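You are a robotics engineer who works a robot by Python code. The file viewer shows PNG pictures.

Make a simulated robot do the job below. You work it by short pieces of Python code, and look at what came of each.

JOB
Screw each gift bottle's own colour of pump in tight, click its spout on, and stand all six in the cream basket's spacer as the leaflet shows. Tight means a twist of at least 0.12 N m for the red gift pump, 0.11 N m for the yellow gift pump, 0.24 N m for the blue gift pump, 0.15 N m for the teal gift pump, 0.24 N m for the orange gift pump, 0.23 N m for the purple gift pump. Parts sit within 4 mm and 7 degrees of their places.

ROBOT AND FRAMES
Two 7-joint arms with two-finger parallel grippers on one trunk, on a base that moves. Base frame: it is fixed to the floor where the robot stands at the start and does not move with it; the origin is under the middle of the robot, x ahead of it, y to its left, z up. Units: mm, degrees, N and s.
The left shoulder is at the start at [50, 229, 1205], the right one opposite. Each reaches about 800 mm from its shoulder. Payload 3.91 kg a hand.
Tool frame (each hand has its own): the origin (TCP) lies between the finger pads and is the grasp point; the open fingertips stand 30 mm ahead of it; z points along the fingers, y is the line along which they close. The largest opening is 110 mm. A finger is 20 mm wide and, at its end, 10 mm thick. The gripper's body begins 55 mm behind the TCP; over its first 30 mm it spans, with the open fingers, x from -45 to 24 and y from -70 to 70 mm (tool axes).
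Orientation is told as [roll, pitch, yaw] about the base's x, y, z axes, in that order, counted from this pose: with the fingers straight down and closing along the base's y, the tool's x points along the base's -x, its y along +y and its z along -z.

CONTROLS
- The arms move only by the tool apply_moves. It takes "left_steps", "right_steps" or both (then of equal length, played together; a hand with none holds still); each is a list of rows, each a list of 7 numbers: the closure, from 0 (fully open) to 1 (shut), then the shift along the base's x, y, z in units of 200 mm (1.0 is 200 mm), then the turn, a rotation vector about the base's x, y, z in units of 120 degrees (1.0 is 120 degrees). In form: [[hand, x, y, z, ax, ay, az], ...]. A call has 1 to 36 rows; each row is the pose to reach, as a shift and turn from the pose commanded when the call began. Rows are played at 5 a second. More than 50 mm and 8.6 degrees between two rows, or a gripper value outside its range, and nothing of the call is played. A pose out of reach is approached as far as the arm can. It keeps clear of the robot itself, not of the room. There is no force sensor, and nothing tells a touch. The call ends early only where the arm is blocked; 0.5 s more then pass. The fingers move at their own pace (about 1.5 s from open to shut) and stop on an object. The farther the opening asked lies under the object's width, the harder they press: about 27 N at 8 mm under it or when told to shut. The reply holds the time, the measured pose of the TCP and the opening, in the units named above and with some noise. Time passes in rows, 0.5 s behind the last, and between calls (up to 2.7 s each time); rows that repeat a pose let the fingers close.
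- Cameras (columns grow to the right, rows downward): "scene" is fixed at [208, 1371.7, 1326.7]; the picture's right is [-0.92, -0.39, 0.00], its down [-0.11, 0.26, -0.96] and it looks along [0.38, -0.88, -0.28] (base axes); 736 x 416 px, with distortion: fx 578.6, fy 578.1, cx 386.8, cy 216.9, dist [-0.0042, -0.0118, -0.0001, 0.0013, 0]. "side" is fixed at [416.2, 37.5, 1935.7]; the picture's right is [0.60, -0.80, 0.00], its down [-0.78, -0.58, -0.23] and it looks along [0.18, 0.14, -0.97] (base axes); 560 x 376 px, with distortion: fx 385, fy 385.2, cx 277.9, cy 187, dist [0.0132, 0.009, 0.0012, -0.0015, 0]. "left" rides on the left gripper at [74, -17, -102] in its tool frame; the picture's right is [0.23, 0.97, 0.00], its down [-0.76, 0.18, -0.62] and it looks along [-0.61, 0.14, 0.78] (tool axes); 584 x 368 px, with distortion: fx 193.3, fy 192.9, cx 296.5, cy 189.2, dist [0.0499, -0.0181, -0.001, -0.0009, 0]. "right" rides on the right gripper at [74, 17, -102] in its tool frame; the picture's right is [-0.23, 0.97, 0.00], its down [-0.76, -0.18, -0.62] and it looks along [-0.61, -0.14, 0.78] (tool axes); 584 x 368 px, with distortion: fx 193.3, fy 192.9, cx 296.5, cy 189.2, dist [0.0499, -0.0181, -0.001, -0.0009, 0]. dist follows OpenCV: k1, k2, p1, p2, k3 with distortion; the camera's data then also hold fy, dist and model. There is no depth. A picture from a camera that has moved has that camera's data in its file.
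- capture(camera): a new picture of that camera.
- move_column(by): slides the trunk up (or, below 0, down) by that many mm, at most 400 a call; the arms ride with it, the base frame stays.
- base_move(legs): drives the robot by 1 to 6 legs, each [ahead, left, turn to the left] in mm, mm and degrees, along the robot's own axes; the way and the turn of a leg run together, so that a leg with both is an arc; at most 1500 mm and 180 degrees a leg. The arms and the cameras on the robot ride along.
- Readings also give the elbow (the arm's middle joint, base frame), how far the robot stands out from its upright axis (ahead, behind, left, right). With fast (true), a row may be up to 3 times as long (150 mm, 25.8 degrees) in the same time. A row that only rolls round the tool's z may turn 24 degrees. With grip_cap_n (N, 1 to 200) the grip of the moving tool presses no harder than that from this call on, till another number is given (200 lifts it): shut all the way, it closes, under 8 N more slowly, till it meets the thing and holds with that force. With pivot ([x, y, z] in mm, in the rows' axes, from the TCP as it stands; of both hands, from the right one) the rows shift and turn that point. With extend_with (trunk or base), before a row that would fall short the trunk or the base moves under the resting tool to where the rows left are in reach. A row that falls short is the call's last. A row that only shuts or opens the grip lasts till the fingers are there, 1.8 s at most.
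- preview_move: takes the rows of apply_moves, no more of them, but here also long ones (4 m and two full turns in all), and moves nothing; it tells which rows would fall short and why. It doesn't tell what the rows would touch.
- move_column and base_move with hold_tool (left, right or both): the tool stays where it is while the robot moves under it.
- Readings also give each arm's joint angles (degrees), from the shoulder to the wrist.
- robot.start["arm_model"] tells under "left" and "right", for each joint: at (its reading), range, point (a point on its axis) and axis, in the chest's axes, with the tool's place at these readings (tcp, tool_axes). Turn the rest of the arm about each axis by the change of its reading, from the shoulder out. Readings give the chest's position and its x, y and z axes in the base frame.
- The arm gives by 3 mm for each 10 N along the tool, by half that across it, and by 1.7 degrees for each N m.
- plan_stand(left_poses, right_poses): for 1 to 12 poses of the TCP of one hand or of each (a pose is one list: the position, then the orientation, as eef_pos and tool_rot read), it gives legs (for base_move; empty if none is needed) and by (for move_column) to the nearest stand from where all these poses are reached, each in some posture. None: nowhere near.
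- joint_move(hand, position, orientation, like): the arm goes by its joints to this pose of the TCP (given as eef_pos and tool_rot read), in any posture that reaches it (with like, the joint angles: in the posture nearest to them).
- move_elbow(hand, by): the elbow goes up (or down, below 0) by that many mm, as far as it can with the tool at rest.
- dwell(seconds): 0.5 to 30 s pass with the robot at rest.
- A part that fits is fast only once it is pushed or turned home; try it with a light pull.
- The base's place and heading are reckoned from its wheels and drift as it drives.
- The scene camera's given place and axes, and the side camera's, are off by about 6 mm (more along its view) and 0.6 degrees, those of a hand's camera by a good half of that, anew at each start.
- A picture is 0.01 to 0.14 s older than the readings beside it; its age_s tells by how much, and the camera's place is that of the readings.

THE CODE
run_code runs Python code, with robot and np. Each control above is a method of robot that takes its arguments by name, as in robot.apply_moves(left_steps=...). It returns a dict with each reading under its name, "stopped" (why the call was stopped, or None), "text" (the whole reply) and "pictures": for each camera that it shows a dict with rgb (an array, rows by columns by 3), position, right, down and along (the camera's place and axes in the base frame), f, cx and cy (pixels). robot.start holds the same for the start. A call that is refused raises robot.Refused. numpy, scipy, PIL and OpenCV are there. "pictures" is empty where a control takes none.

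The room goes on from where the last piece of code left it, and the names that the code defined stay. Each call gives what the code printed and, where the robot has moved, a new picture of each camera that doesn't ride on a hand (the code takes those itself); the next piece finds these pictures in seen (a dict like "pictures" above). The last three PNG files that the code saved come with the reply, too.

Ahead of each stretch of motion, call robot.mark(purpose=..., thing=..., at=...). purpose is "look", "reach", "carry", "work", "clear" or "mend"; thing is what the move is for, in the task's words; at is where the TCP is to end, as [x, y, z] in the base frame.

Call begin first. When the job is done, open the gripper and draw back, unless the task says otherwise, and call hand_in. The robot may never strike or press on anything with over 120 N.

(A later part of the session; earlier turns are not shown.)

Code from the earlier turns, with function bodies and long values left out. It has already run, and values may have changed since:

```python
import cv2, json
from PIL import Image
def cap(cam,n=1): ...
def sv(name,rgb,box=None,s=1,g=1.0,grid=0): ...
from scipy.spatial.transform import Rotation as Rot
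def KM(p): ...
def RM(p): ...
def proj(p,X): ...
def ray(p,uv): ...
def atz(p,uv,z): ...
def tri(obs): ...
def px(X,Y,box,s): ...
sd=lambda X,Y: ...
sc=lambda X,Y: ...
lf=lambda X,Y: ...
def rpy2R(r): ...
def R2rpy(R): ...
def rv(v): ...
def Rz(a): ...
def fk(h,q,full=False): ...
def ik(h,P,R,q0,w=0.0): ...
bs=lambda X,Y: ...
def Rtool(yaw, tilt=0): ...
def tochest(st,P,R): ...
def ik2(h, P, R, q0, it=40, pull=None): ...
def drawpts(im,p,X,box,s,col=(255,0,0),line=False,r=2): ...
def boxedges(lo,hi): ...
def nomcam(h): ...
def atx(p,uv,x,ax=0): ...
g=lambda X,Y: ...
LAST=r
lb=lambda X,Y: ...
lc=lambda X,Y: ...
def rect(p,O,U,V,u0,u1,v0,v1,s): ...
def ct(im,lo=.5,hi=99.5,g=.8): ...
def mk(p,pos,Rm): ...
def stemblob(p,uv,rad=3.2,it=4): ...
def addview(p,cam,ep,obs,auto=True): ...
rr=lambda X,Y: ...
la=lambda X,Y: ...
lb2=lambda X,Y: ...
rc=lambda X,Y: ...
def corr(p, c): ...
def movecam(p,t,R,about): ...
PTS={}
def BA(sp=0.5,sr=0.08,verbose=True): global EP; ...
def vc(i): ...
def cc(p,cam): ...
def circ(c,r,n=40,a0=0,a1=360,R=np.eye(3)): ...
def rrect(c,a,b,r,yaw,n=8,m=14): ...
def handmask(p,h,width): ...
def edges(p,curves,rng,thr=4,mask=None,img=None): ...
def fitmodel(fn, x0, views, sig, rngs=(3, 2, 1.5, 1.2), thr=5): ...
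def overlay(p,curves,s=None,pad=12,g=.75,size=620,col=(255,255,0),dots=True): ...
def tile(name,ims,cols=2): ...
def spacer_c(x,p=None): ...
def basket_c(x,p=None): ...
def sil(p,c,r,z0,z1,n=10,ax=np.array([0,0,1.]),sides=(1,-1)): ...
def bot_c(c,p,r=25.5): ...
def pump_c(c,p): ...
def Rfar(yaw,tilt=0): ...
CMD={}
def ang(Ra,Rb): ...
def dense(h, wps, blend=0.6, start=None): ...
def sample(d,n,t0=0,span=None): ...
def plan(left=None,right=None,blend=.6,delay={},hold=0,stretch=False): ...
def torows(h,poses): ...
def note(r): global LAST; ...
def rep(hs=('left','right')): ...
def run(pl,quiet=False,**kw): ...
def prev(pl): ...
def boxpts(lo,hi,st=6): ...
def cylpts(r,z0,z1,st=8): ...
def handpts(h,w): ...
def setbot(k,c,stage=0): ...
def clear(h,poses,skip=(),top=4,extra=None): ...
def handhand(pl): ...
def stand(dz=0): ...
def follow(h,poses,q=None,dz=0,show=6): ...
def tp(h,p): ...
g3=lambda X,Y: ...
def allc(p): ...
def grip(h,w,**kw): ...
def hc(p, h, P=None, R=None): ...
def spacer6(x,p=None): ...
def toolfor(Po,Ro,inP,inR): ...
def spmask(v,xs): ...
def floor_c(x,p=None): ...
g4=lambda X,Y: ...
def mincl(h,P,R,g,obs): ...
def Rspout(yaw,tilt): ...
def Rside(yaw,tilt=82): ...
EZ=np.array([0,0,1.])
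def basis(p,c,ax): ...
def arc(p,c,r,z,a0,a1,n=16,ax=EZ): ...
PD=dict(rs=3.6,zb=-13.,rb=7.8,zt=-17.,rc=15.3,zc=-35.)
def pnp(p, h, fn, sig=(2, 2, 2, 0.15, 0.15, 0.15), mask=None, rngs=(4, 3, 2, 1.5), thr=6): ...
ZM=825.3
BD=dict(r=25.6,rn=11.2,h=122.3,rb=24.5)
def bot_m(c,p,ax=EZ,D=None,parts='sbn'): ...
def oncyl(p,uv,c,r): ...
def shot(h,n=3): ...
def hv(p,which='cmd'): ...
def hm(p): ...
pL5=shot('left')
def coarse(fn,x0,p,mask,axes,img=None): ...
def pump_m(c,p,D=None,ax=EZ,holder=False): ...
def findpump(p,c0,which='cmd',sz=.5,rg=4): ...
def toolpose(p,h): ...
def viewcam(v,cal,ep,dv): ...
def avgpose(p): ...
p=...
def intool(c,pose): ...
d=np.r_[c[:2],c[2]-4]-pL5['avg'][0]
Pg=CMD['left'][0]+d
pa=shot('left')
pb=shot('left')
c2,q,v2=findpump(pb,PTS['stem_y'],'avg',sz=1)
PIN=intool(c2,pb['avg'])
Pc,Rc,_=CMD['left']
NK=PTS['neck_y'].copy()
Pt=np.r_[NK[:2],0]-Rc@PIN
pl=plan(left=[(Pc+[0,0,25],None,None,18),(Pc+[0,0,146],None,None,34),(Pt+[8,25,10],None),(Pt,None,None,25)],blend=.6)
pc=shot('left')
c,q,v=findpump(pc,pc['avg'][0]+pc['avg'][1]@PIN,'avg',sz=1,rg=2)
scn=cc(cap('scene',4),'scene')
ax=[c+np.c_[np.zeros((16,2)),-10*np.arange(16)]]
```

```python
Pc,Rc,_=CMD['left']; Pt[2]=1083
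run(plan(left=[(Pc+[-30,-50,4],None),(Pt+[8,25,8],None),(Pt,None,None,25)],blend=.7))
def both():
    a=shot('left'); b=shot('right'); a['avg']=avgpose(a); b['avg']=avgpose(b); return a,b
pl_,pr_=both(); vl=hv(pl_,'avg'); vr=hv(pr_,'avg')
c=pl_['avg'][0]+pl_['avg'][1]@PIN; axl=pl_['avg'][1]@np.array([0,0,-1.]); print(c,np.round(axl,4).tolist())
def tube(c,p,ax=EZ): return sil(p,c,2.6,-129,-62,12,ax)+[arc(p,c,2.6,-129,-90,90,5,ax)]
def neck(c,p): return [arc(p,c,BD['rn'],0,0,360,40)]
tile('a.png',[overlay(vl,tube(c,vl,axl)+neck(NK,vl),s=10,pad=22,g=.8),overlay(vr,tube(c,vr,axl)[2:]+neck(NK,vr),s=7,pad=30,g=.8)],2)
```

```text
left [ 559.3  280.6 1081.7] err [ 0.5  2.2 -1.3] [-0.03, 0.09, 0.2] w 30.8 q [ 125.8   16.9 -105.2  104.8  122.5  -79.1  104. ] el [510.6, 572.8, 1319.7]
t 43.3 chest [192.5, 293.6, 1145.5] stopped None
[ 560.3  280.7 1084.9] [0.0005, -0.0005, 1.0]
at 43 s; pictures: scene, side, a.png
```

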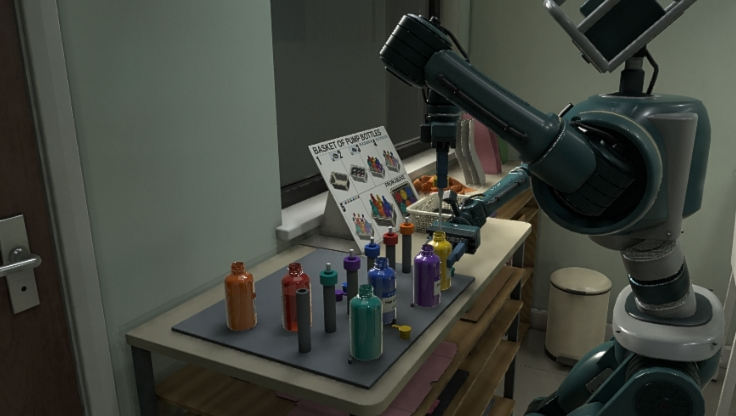

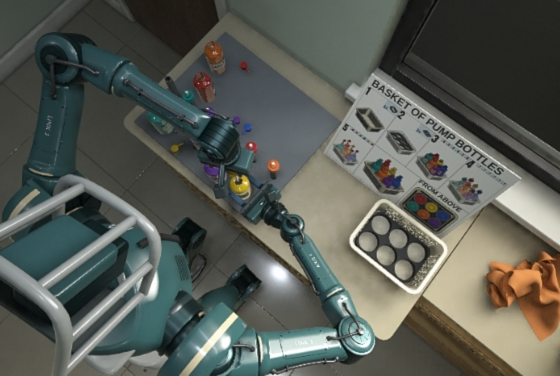

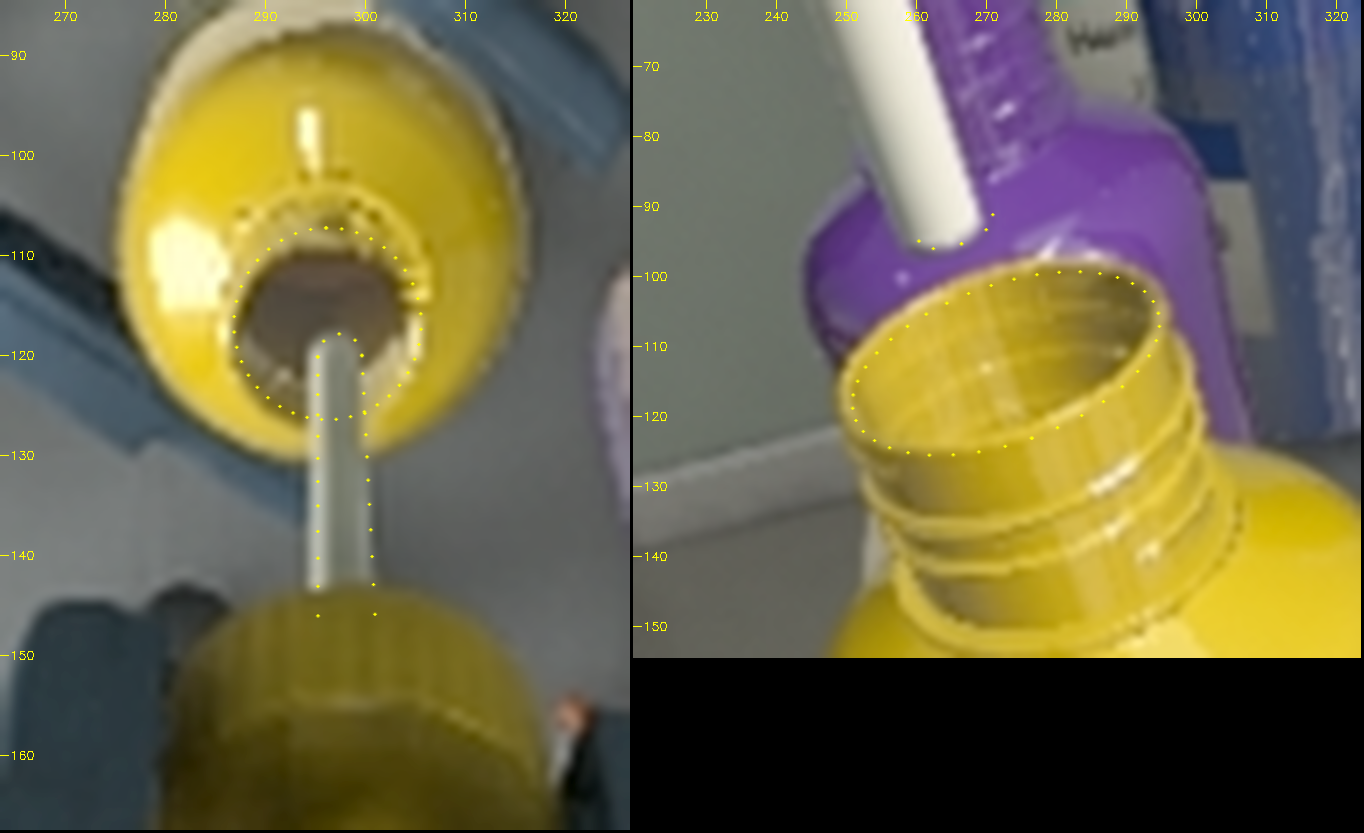

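```python
Pc=CMD['left'][0]; P1=np.r_[Pc[:2]+[0,-0.8],986.5]
pl=plan(left=[(Pc+[0,-.5,-25],None,None,16),(P1+[0,0,12],None,None,26),(P1,None,None,14)]); handhand(pl); run(pl)
pl_,pr_=both(); vl=hv(pl_,'avg'); vr=hv(pr_,'avg'); rep(('right',))
c=pl_['avg'][0]+pl_['avg'][1]@PIN; print(c)
def collar_m(c,p,ax=EZ):
    D=PD; return sil(p,c,D['rc'],D['zc']+1,D['zt']-1,10,ax)+[arc(p,c,D['rc']-.2,D['zc'],-75,75,24,ax),arc(p,c,D['rc']-.3,D['zt']+.3,95,140,8,ax),arc(p,c,D['rc']-.3,D['zt']+.3,-140,-95,8,ax)]+sil(p,c,D['rs'],D['zb']+1,-2,6,ax)
tile('a.png',[overlay(vl,pump_m(c,vl)+bot_m([*NK[:2],ZM],vl),s=6,pad=22,g=.7),overlay(vr,collar_m(c,vr)+neck(NK,vr),s=6,pad=30,g=.8)],2)
```

```text
hand-hand (31.6, 6)
left [557.6 276.6 986.8] err [-1.2 -1.   0.3] [-0.13, 0.06, 0.1] w 30.8 q [ 118.3   14.1 -113.3  109.1  112.6  -67.8  108.7] el [531.2, 556.9, 1286.0]
t 45.0 chest [192.5, 293.6, 1145.2] stopped None
right [560.  274.1 898.6] err [-0.8  0.8 -0.6] [0.3, 0.01, -0.2] w 53.5 q [  60.6   46.5  -95.   110.8  -17.8   19.1 -106.1] el [406.3, -165.0, 1033.6]
t 45.0 chest [192.5, 293.6, 1145.2] stopped None
[558.8 277.3 989.8]
at 45 s; pictures: scene, side, a.png
```

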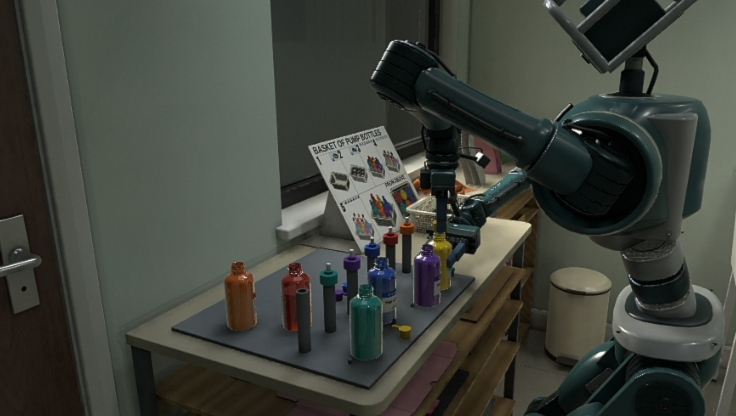

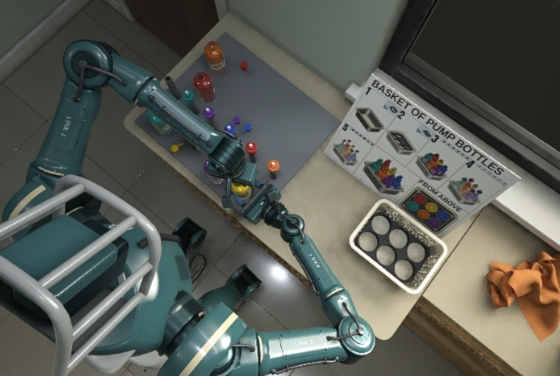

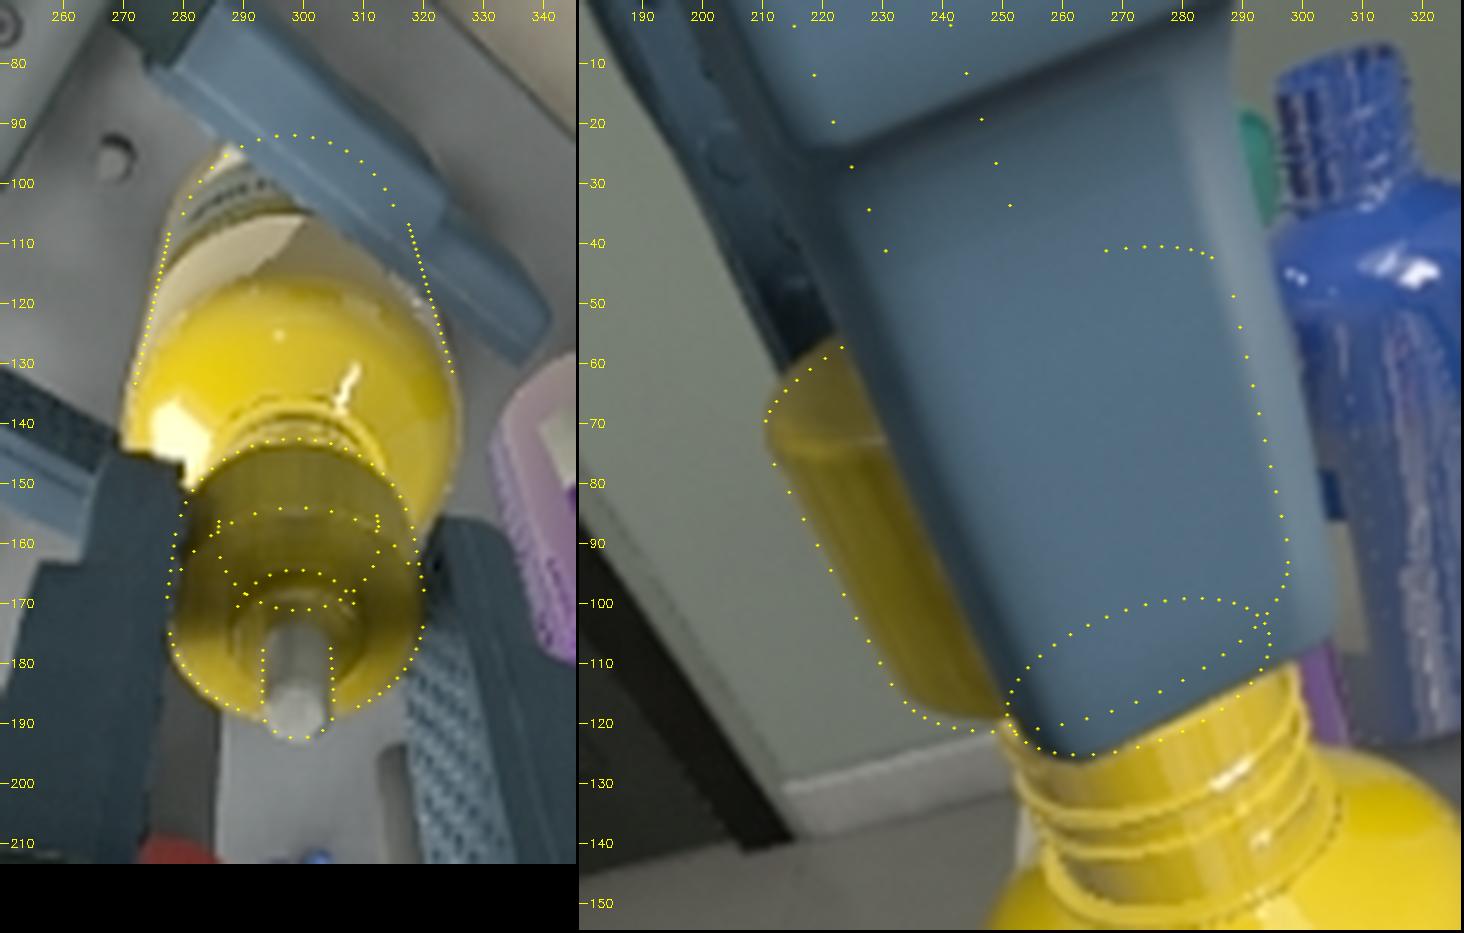

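```python
def othermask(v,h,pose,w):
    m=np.zeros(v['rgb'].shape[:2],np.uint8); w=w/2
    for lo,hi in(([-10.5,w-.5,0],[10.5,w+10,30.5]),([-10.5,-w-10,0],[10.5,-w+.5,30.5]),([-10.5,w-.5,-57],[10.5,w+16,4]),([-10.5,-w-16,-57],[10.5,-w+.5,4]),([-24,-53,-110],[24,53,-56])):
        X=pose[0]+boxpts(lo,hi,12)@pose[1].T; X=X[((X-v['position'])@v['along'])>0.45*np.linalg.norm(X-v['position'],axis=1)]
        if len(X)>3: cv2.fillConvexPoly(m,cv2.convexHull(proj(v,X).round().astype(np.int32)),1)
    return cv2.dilate(m,np.ones((5,5),np.uint8))>0
def hull(v,X,d=3):
    m=np.zeros(v['rgb'].shape[:2],np.uint8); cv2.fillConvexPoly(m,cv2.convexHull(proj(v,np.vstack(X)).round().astype(np.int32)),1); return cv2.dilate(m,np.ones((d,d),np.uint8))>0
# bottle profile from the clean right-hand view
def prof_sil(p,c,prof,ax=EZ):
    # silhouette of a surface of revolution given (r,z) samples
    c=np.array(c,float); d,t,D=basis(p,c,ax); H=(p['position']-c)@ax; r,z=prof.T; dr=np.gradient(r)/np.gradient(z)
    ca=(r+dr*(H-z))/D; ok=abs(ca)<.995; out=[]
    for s in(1,-1): out.append(c+ax*z[ok,None]+r[ok,None]*(ca[ok,None]*d+s*np.sqrt(1-ca[ok,None]**2)*t))
    return out
v0=hv(dict(pr_,rgb=pr_['rgb']),'avg')
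im=sv(None,pr_['rgb'],(235,95,345,200),10,.8,10); Image.fromarray(im).save('a.png')
bx,q=fitmodel(lambda x,pp:bot_m(x,pp),[*NK[:2],ZM],[(hv(dict(pr_,rgb=p['rgb']),'avg'),hm(pr_))],[2,2,.3],(3,2,1.5)) if False else (None,None)
for nm,uv in(('ring front',(281,153.6)),('ring front top',(280,151))):
    print(nm,[oncyl(vr,uv,NK,r) for r in(12,12.5,13)])
for uv in((257.6,142),(306.3,134)):
    X=atz(vr,uv,ZM+106); print(X-NK,np.hypot(*(X-NK)[:2]))
```

```text
ring front [(262, 105), (262, 105), (263, 106)]
ring front top [(262, 107), (262, 107), (263, 108)]
[-14.2   2.6 -16. ] 14.446642924685314
[ 13.7  -2.7 -16. ] 13.996082408112725
at 45 s; pictures: a.png
```

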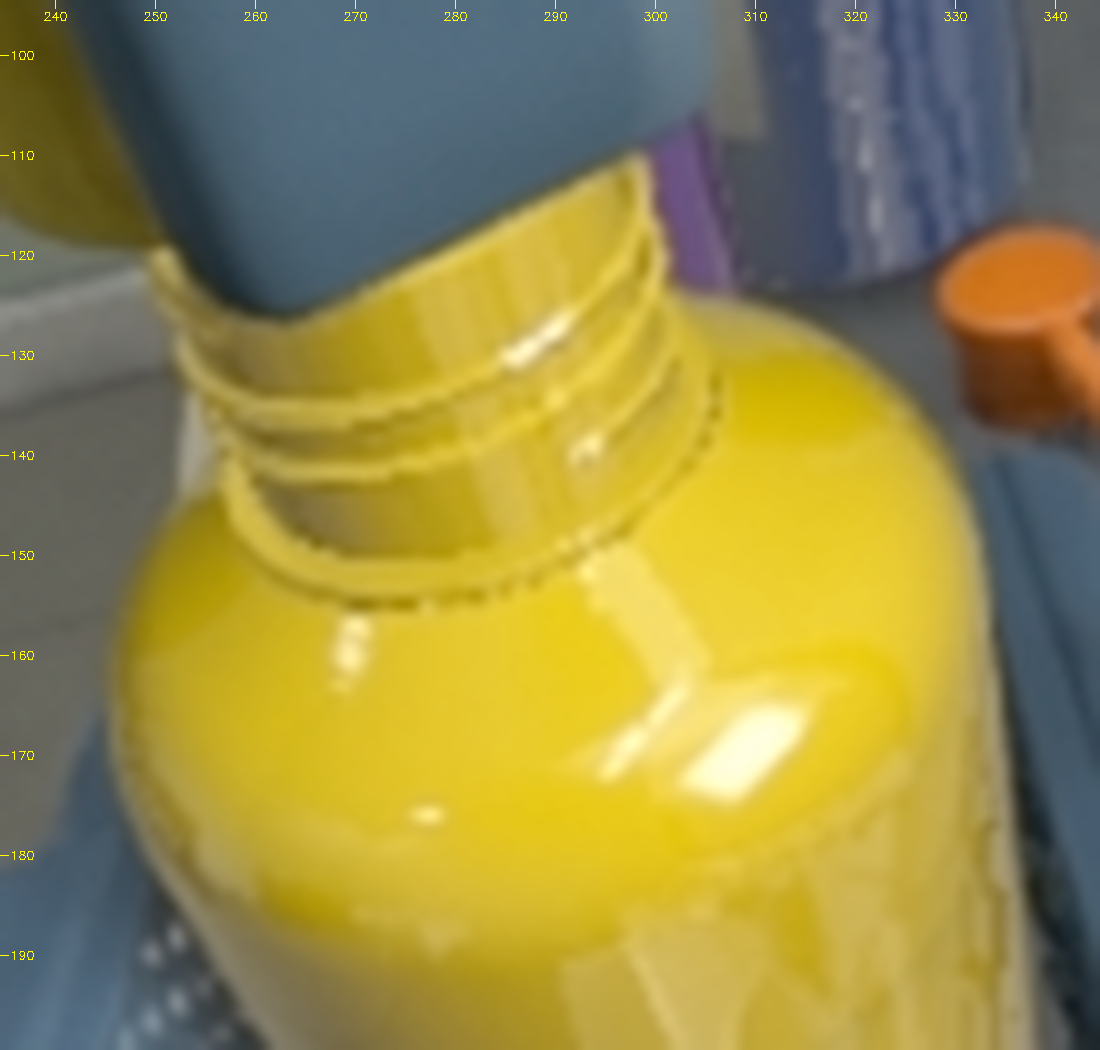

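```python
SH=dict(z0=86.,dz=20.,r=26.7)
def shoulder(S=None):
    S=S or SH; a=np.radians(np.linspace(0,58,24)); return np.c_[S['r']*np.cos(a),S['z0']+S['dz']*np.sin(a)]
def rev_sil(p,c,prof,ax=EZ,n=24):
    # outline as convex hull of projected circles; returns 3D points on two sides
    c=np.array(c,float); d,t,D=basis(p,c,ax); H=(p['position']-c)@ax; r,z=prof.T; dr=np.gradient(r)/np.gradient(z)
    ca=np.clip((r+dr*(H-z))/D,-.999,.999)
    return [c+ax*z[:,None]+r[:,None]*(ca[:,None]*d+s*np.sqrt(1-ca[:,None]**2)*t) for s in(1,-1)]
def bot2(c,p,S=None,amax=30,ax=EZ):
    S=S or SH; a=np.radians(np.linspace(0,amax,16)); pr=np.c_[S['r']*np.cos(a),S['z0']+S['dz']*np.sin(a)]
    return sil(p,c[:3],S['r'],10,S['z0'],22,ax)+rev_sil(p,c[:3],pr,ax)
v6=vc(6)
x,q=fitmodel(lambda x,pp:bot2([x[0],x[1],ZM],pp,dict(z0=x[2],dz=x[3],r=x[4]),42),[*NK[:2],86,20,26.7],[(v6,handmask(v6,'right',80)),(vr,hm(pr_))],[1,1,4,4,.5],(3,2,1.5,1.2),thr=4); print(x,q)
SH.update(z0=x[2],dz=x[3],r=x[4])
def align(pl_,pr_,nk,zb,PIN):
    vl=hv(pl_,'avg'); vr=hv(pr_,'avg'); c=pl_['avg'][0]+pl_['avg'][1]@PIN
    ml=hm(pl_)|othermask(vl,'right',pr_['avg'],pr_['w'])|hull(vl,[circ(c+[0,0,z],16) for z in(-18,-36)])
    mr=hm(pr_)|othermask(vr,'left',pl_['avg'],pl_['w'])
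    br,q1=fitmodel(lambda x,pp:bot2(x,pp,amax=40),[*nk[:2],zb],[(vr,mr)],[2,1,.5],(2.5,2,1.5),thr=4)
    cr,q2=fitmodel(lambda x,pp:collar_m(x,pp),c,[(vr,mr)],[2,1,1],(3,2,1.5),thr=4)
    bl,q3=fitmodel(lambda x,pp:bot2(x,pp,amax=18),[*nk[:2],zb],[(vl,ml)],[2,2,.3],(2.5,2,1.5),thr=4)
    rows=[];rhs=[]
    for v,dl in((vr,br-cr),(vl,bl-c)):
        t=basis(v,np.array(c),EZ)[1][:2]; rows.append(t); rhs.append(t@dl[:2])
    d0=(np.array(nk)-c)[:2]; A=np.vstack([np.array(rows)/.3,np.eye(2)/1.2]); b=np.r_[np.array(rhs)/.3,d0/1.2]; d=np.linalg.lstsq(A,b,rcond=None)[0]
    print('R: bottle',br,q1,'collar',cr,q2,'| L: bottle',bl,q3,'collar',c,'| lateral',np.round(rhs,2).tolist(),'prior',d0,'-> move',np.round(d,2).tolist())
    tile('a.png',[overlay(vl,pump_m(c,vl)+bot2(bl,vl,amax=18),s=6,pad=15,g=.7),overlay(vr,collar_m(cr,vr)+bot2(br,vr,amax=40),s=4,pad=15,g=.8)],2)
    return d,cr,br
d,cr,br=align(pl_,pr_,NK,ZM,PIN)
```

```text
[560.5 282.   89.4  15.8  27.2] (104, 0.17)
R: bottle [560.4 280.  826.6] (29, 0.17) collar [559.  277.5 990.4] (15, 0.07) | L: bottle [560.8 279.  825.2] (35, 0.23) collar [558.8 277.3 989.8] | lateral [1.67, -0.24] prior [1.7 2. ] -> move [1.53, 1.41]
at 45 s; pictures: a.png
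```

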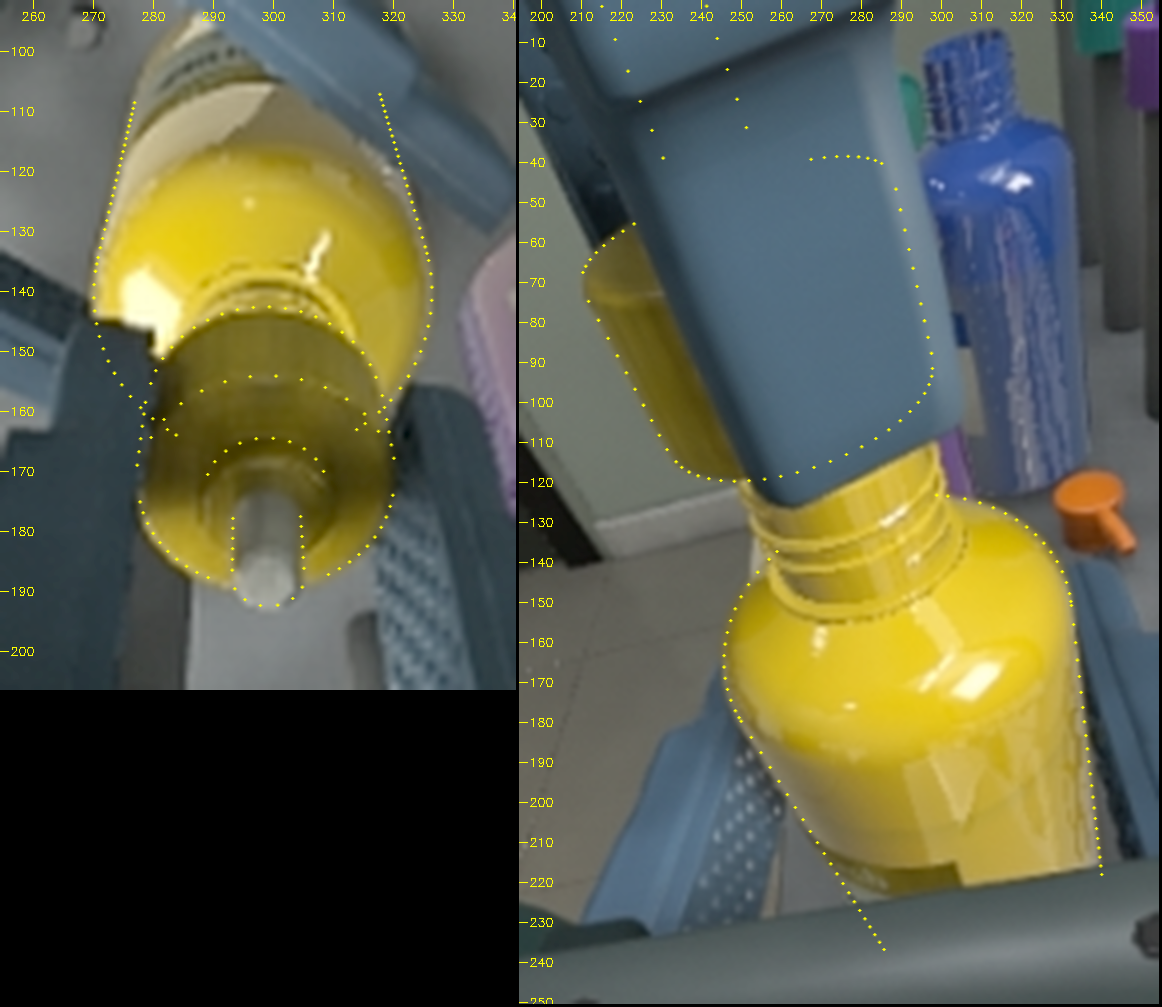

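```python
SH.update(r=26.9,z0=89.,dz=16.)
Pc=CMD['left'][0]; robot.mark(purpose='work',thing='yellow gift pump',at=(Pc+[1.5,1.4,-22]).tolist())
run(plan(left=[(Pc+[d[0],d[1],-3],None,None,3),(Pc+[d[0],d[1],-12.5],None,None,4)],blend=.4))
pl_,pr_=both(); rep(('right',))
c,q,v=findpump(pl_,pl_['avg'][0]+pl_['avg'][1]@PIN,'avg',sz=1,rg=2); print('in tool',intool(c,pl_['avg']))
d,cr,br=align(pl_,pr_,NK,ZM,PIN)
```

```text
left [559.9 278.6 972.4] err [-0.4 -0.4 -1.6] [-0.03, 0.09, 0.1] w 30.8 q [ 116.9   14.2 -114.5  109.2  110.8  -66.6  109. ] el [535.5, 556.3, 1275.9]
t 46.3 chest [192.5, 293.6, 1145.2] stopped None
right [560.1 274.1 898.6] err [-0.7  0.8 -0.6] [0.3, 0.01, -0.2] w 53.5 q [  60.6   46.5  -95.   110.8  -17.8   19.1 -106.1] el [406.3, -165.0, 1033.6]
t 46.3 chest [192.5, 293.6, 1145.2] stopped None
in tool [-1.8  0.1 -4.2]
R: bottle [560.6 278.7 825.1] (18, 0.27) collar [561.7 279.6 977.1] (13, 0.08) | L: bottle [560.9 278.1 825.3] (33, 0.19) collar [562.  279.4 975.8] | lateral [-1.21, 0.39] prior [-1.5 -0.1] -> move [-1.09, -1.15]
at 46 s; pictures: scene, side, a.png
```

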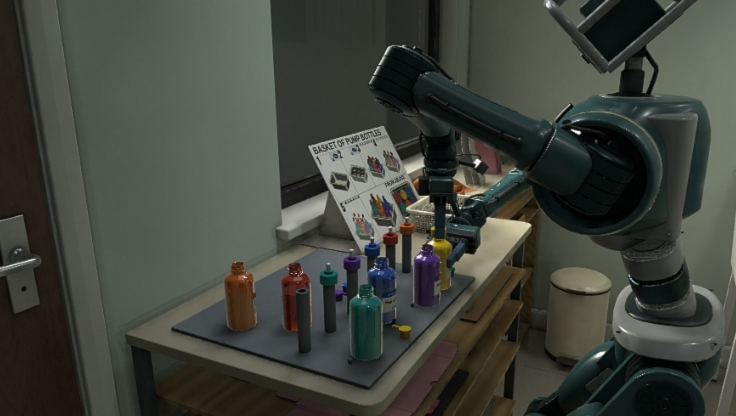

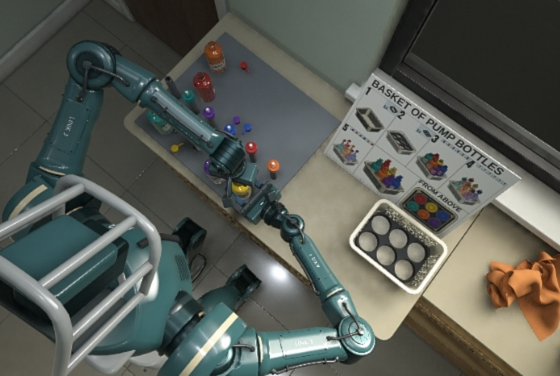

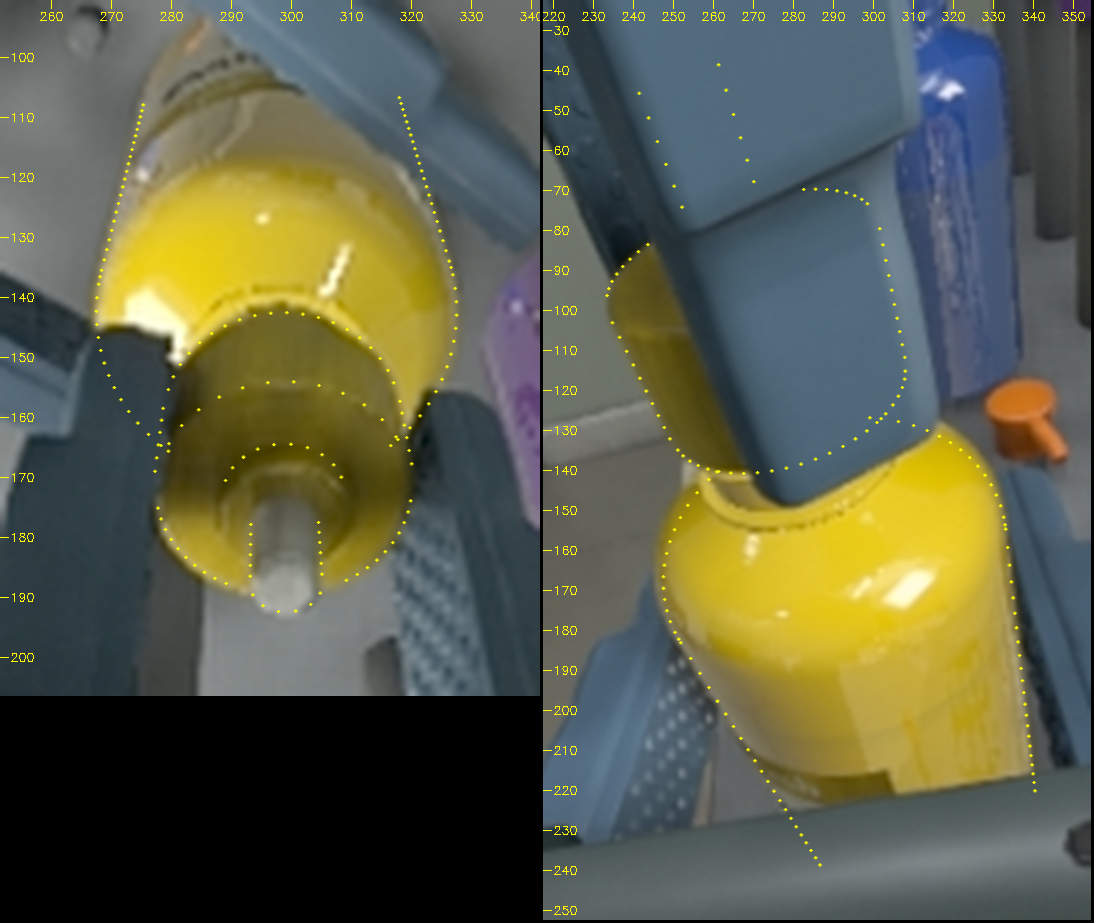

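```python
Pc=CMD['left'][0]
run(plan(left=[(Pc+[-.7,-.7,-5],None,None,3)],blend=.4))
pl_,pr_=both(); rep(('right',))
c,q,v=findpump(pl_,pl_['avg'][0]+pl_['avg'][1]@PIN,'avg',sz=1,rg=2); print('in tool',intool(c,pl_['avg']))
d,cr,br=align(pl_,pr_,NK,ZM,PIN)
```

```text
left [559.  276.8 970.8] err [-0.6 -1.5  1.8] [-0.09, -0.03, 0.1] w 30.8 q [ 116.7   13.8 -114.5  109.3  110.4  -66.4  109.4] el [536.9, 554.7, 1273.8]
t 47.1 chest [192.3, 293.6, 1145.3] stopped None
right [560.1 273.7 898.4] err [-0.7  0.4 -0.8] [0.28, -0.23, -0.38] w 53.8 q [  60.3   46.6  -94.7  110.7  -17.8   19.2 -106.5] el [409.3, -166.1, 1032.7]
t 47.1 chest [192.3, 293.6, 1145.3] stopped None
in tool [-2.   0.2 -4. ]
R: bottle [561.4 279.2 827.3] (24, 0.11) collar [561.5 278.5 974.8] (8, 0.08) | L: bottle [560.4 277.7 825.3] (29, 0.19) collar [560.5 278.1 973.8] | lateral [0.02, 0.21] prior [-0.   1.2] -> move [0.07, -0.09]
at 48 s; pictures: scene, side, a.png
```

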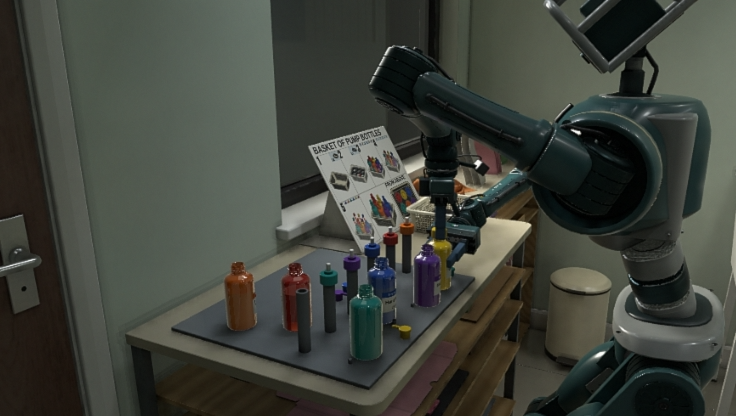

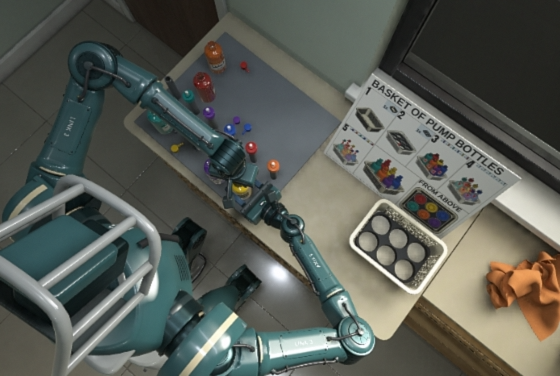

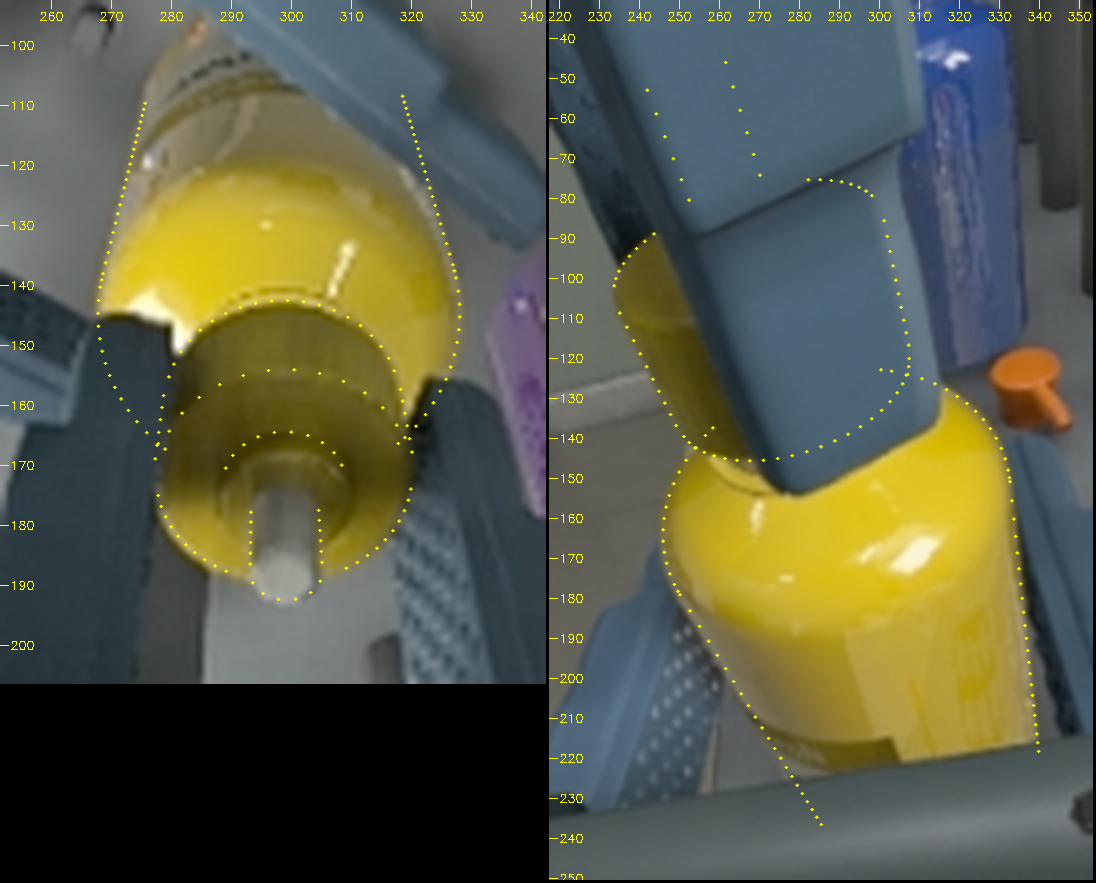

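```python
def turnplan(deg,dz,pin,step=22,w=None,P0=None,Rr0=None):
    P0=CMD['left'][0] if P0 is None else P0; Rr0=CMD['left'][1] if Rr0 is None else Rr0; g=CMD['left'][2] if w is None else w
    n=max(1,int(np.ceil(abs(deg)/step+.6))) if abs(deg)>step else 1
    wts=np.ones(n); 
    if n>2: wts[0]=wts[-1]=.7
    u=np.cumsum(wts)/wts.sum(); piv=np.array([pin[0],pin[1],0.]); out=[]
    for a in u:
        R=Rr0@Rz(deg*a); out.append((P0+Rr0@piv-R@piv+np.array([0,0,dz*a]),R,g))
    return out
def twist(h):
    a=Rot.from_matrix(rpy2R(LAST[h+'_tool_rot'])@CMD[h][1].T).as_rotvec(); return np.degrees(a[2])
def status(tag=''):
    pl_,pr_=both(); vr=hv(pr_,'avg'); c=pl_['avg'][0]+pl_['avg'][1]@PIN
    mr=hm(pr_)|othermask(vr,'left',pl_['avg'],pl_['w'])
    cr,q=fitmodel(lambda x,pp:collar_m(x,pp),c,[(vr,mr)],[2,1,1],(3,2,1.5),thr=4)
    cl,q2,vl=findpump(pl_,c,'avg',sz=1,rg=1.6)
    ty=lambda p:np.degrees(Rot.from_matrix(p['avg'][1]@p['cmd'][1].T).as_rotvec())
    print(tag,'collarR',np.round(cr,2).tolist(),q,'pred',c,'in tool',intool(cl,pl_['avg']),'Lerr',pl_['avg'][0]-CMD['left'][0],np.round(ty(pl_),2).tolist(),'Rerr',pr_['avg'][0]-CMD['right'][0],np.round(ty(pr_),2).tolist(),'J7',LAST['left_joint angles'][6],'w',pl_['w'],pr_['w'])
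    return pl_,pr_,cr,cl,[overlay(vl,pump_m(cl,vl),s=5,pad=30,g=.6),overlay(vr,collar_m(cr,vr),s=4,pad=30,g=.7)]
pl_,pr_,cr,cl,im0=status('before')
try:
    run({'left':turnplan(120,-0.3,PIN)})
except robot.Refused as e:
    print('refused',e)
pl_,pr_,cr,cl,im1=status('after'); tile('a.png',im0+im1,2)
```

```text
before collarR [561.59, 278.58, 974.6] (8, 0.1) pred [560.5 278.1 973.8] in tool [-2.   0.2 -4. ] Lerr [-0.8 -1.1  1.4] [0.01, -0.07, 0.15] Rerr [-0.1  0.1 -0.6] [0.2, -0.19, -0.33] J7 109.4 w 30.8 53.8
left [561.  281.8 970.6] err [-0.5  0.7  1.9] [-0.47, 0.19, -0.3] w 30.8 q [ 107.    18.1 -104.8  109.4  102.7  -75.6   -8.8] el [552.3, 574.6, 1229.3]
t 53.0 chest [191.4, 293.2, 1144.2] stopped None
after collarR [563.67, 278.38, 973.2] (27, 0.35) pred [562.6 279.8 973.4] in tool [-2.2  0.2 -3.8] Lerr [1.2 0.5 1.3] [-0.52, 0.19, -0.27] Rerr [-0.2  1.6 -0.4] [0.01, 0.07, -0.35] J7 -8.8 w 30.8 53.7
at 53 s; pictures: scene, side, a.png
```

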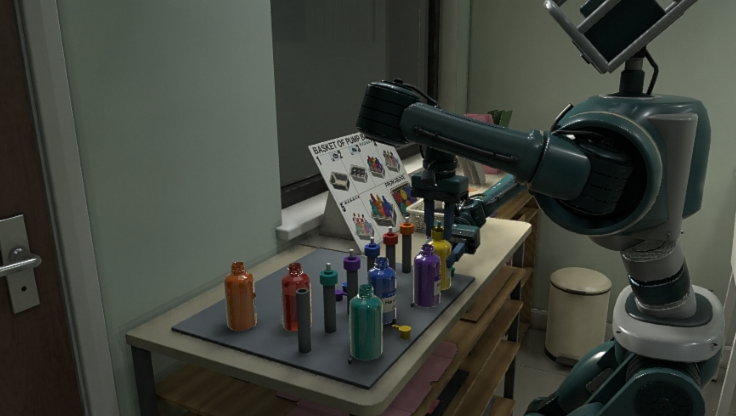

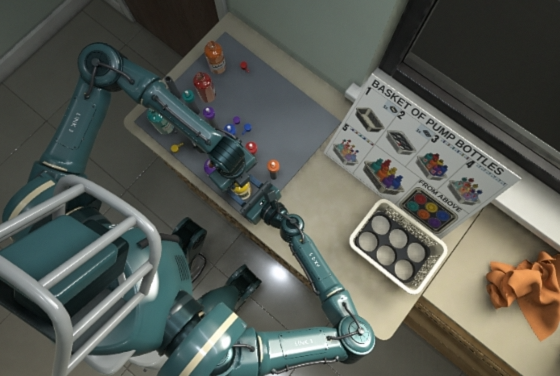

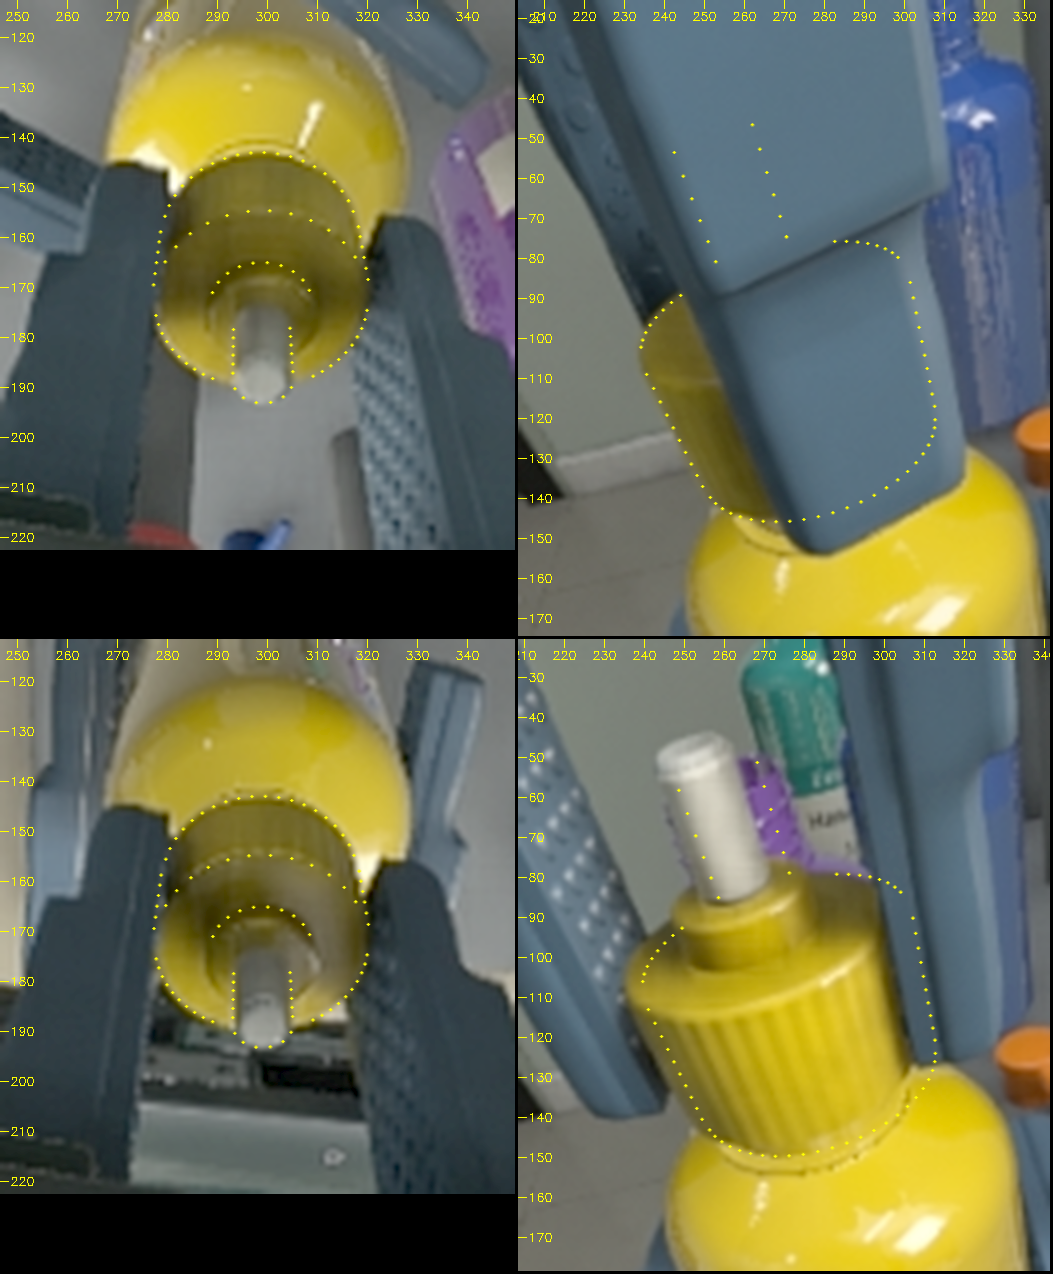

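```python
def pumpR(c,p):
    D=PD; c=np.array(c[:3],float)
    return [arc(p,c,D['rs']-.3,-.3,110,250,8)]+sil(p,c,D['rs'],D['zb']+1,-2,10)+sil(p,c,D['rb']+.3,D['zt']+1,D['zb']-1,3)+[arc(p,c,D['rb']+.3,D['zt']+.5,-60,60,10)]+sil(p,c,D['rc'],D['zc']+1,D['zt']-1,10)+[arc(p,c,D['rc']-.2,D['zc'],-75,75,24),arc(p,c,D['rc']-.3,D['zt']+.3,95,135,8),arc(p,c,D['rc']-.3,D['zt']+.3,-135,-95,8)]
def ring(c,p): return [arc(p,c[:3],14.2,0,-65,65,20)]
def measR(pr_,c0,lp=None):
    vr=hv(pr_,'cmd'); mr=hm(pr_)
    if lp is not None: mr=mr|othermask(vr,'left',lp['avg'],lp['w']+3)
    fn=lambda x,pp:pumpR(x,pp); a=np.arange(-3,3.1,.6)
    c=coarse(fn,c0,vr,mr,[a,[-1.5,0,1.5],a]); c,q=fitmodel(fn,c,[(vr,mr)],[1,1,1],(2,1.5,1.2),thr=4)
    b,qb_=fitmodel(lambda x,pp:bot2(x,pp,amax=40),[c[0],c[1],ZM],[(vr,mr|hull(vr,[circ(c+[0,0,z],16) for z in(-18,-36)]))],[2,.3,1],(3,2,1.5),thr=4)
    return c,q,b,vr
c,q,b,vr=measR(pr_,[561,279,973],pl_); print(c,q,b,'height',c[2]-b[2])
tile('a.png',[overlay(vr,pumpR(c,vr)+ring(b+[0,0,105],vr),s=9,pad=12,g=.8)],1)
```

```text
[560.  279.9 974. ] (58, 0.56) [561.5 279.9 827.6] height 146.4118975126396
at 53 s; pictures: a.png
```

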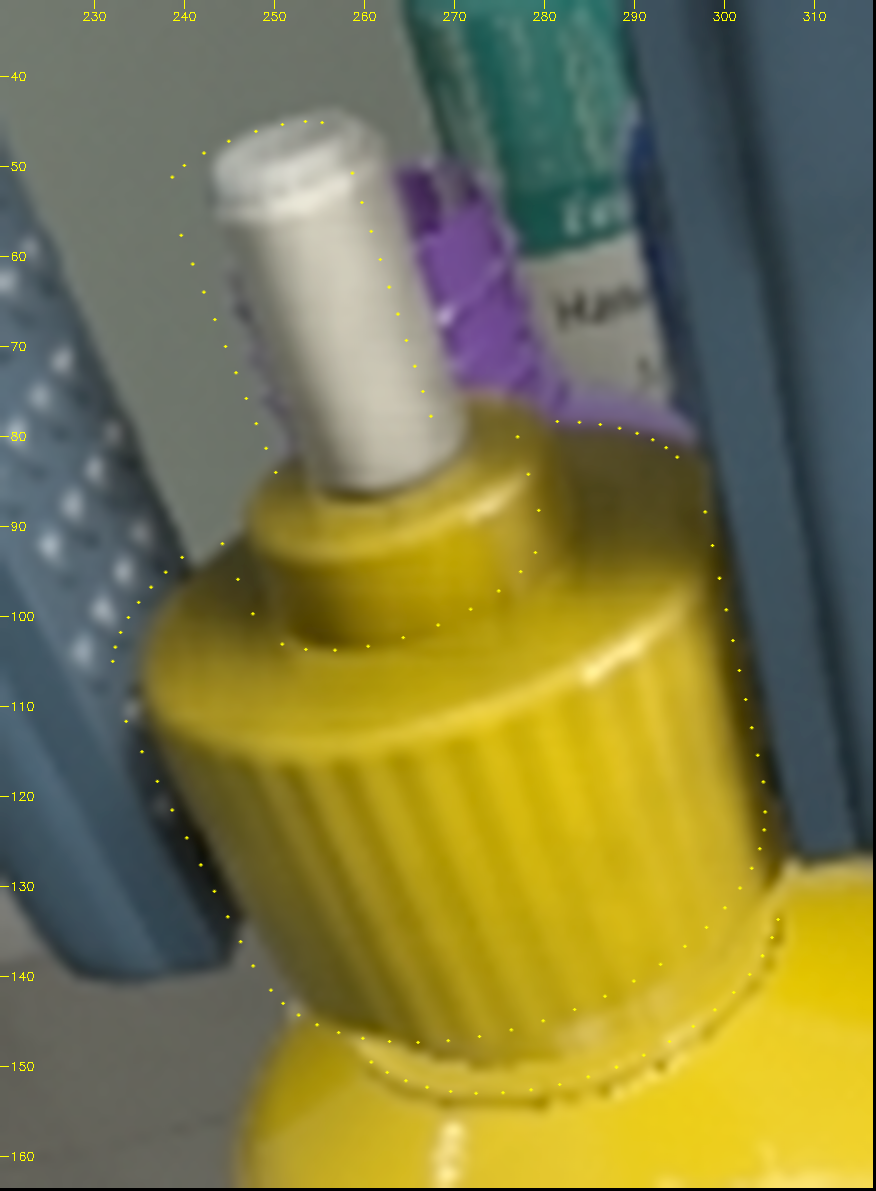

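```python
PD.update(rc=15.7)
def stem_m(c,p):
    D=PD; c=np.array(c[:3],float)
    return [arc(p,c,D['rs']-.4,-.2,120,240,10)]+sil(p,c,D['rs'],D['zb']+2,-2,10)+[arc(p,c,D['rs'],D['zb']+.3,-60,60,10)]
def white(p): return p['rgb'].astype(float).min(2)
def measR(pr_,c0,lp=None,zr=3):
    vr=hv(pr_,'cmd'); mr=hm(pr_); fn=lambda x,pp:stem_m(x,pp); W=white(vr)
    c=coarse(fn,c0,vr,mr,[np.arange(-3,3.1,.5),[0],np.arange(-zr,zr+.1,.5)],img=W); c,q=fitmodel(fn,c,[(vr,mr,W)],[1,.05,1],(2,1.5,1.2),thr=4)
    g,qg=fitmodel(lambda x,pp:ring(x,pp),[c[0],c0[1],ZM+104.6],[(vr,mr)],[1,.05,1],(1.5,1.2,1),thr=3)
    return c,q,g,qg,vr
c,q,g,qg,vr=measR(pr_,[561,279.3,973]); print(np.round(c,2).tolist(),q,np.round(g,2).tolist(),qg); ims=[overlay(vr,stem_m(c,vr)+ring(g,vr),s=6,pad=14,g=.8)]
run({'left':turnplan(152,-1.0,PIN)})
pl_,pr_,cr,cl,im1=status('after')
c,q,g,qg,vr=measR(pr_,[561,279.3,972]); print(np.round(c,2).tolist(),q,np.round(g,2).tolist(),qg); ims+=[overlay(vr,stem_m(c,vr)+ring(g,vr),s=6,pad=14,g=.8)]
tile('a.png',ims+im1[:1],3)
```

```text
[561.61, 279.31, 974.11] (40, 0.35) [561.47, 279.3, 931.52] (19, 0.18)
left [560.3 278.3 969. ] err [-1.9  0.8  1.3] [-0.13, 0.06, -0.0] w 30.8 q [  99.8   18.5  -97.4  108.8   97.6  -83.  -159. ] el [558.2, 576.5, 1195.0]
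t 54.9 chest [192.0, 291.7, 1144.0] stopped None
after collarR [561.62, 278.99, 971.57] (35, 0.18) pred [560.5 279.4 972. ] in tool [-0.8  0.1 -5.2] Lerr [-0.8  0.2  0.9] [-0.09, 0.13, -0.0] Rerr [ 0.1  1.1 -1.1] [0.09, -0.19, -0.27] J7 -159.0 w 30.8 53.7
[561.6, 279.3, 972.43] (40, 0.12) [561.49, 279.3, 931.5] (20, 0.2)
at 55 s; pictures: scene, side, a.png
```

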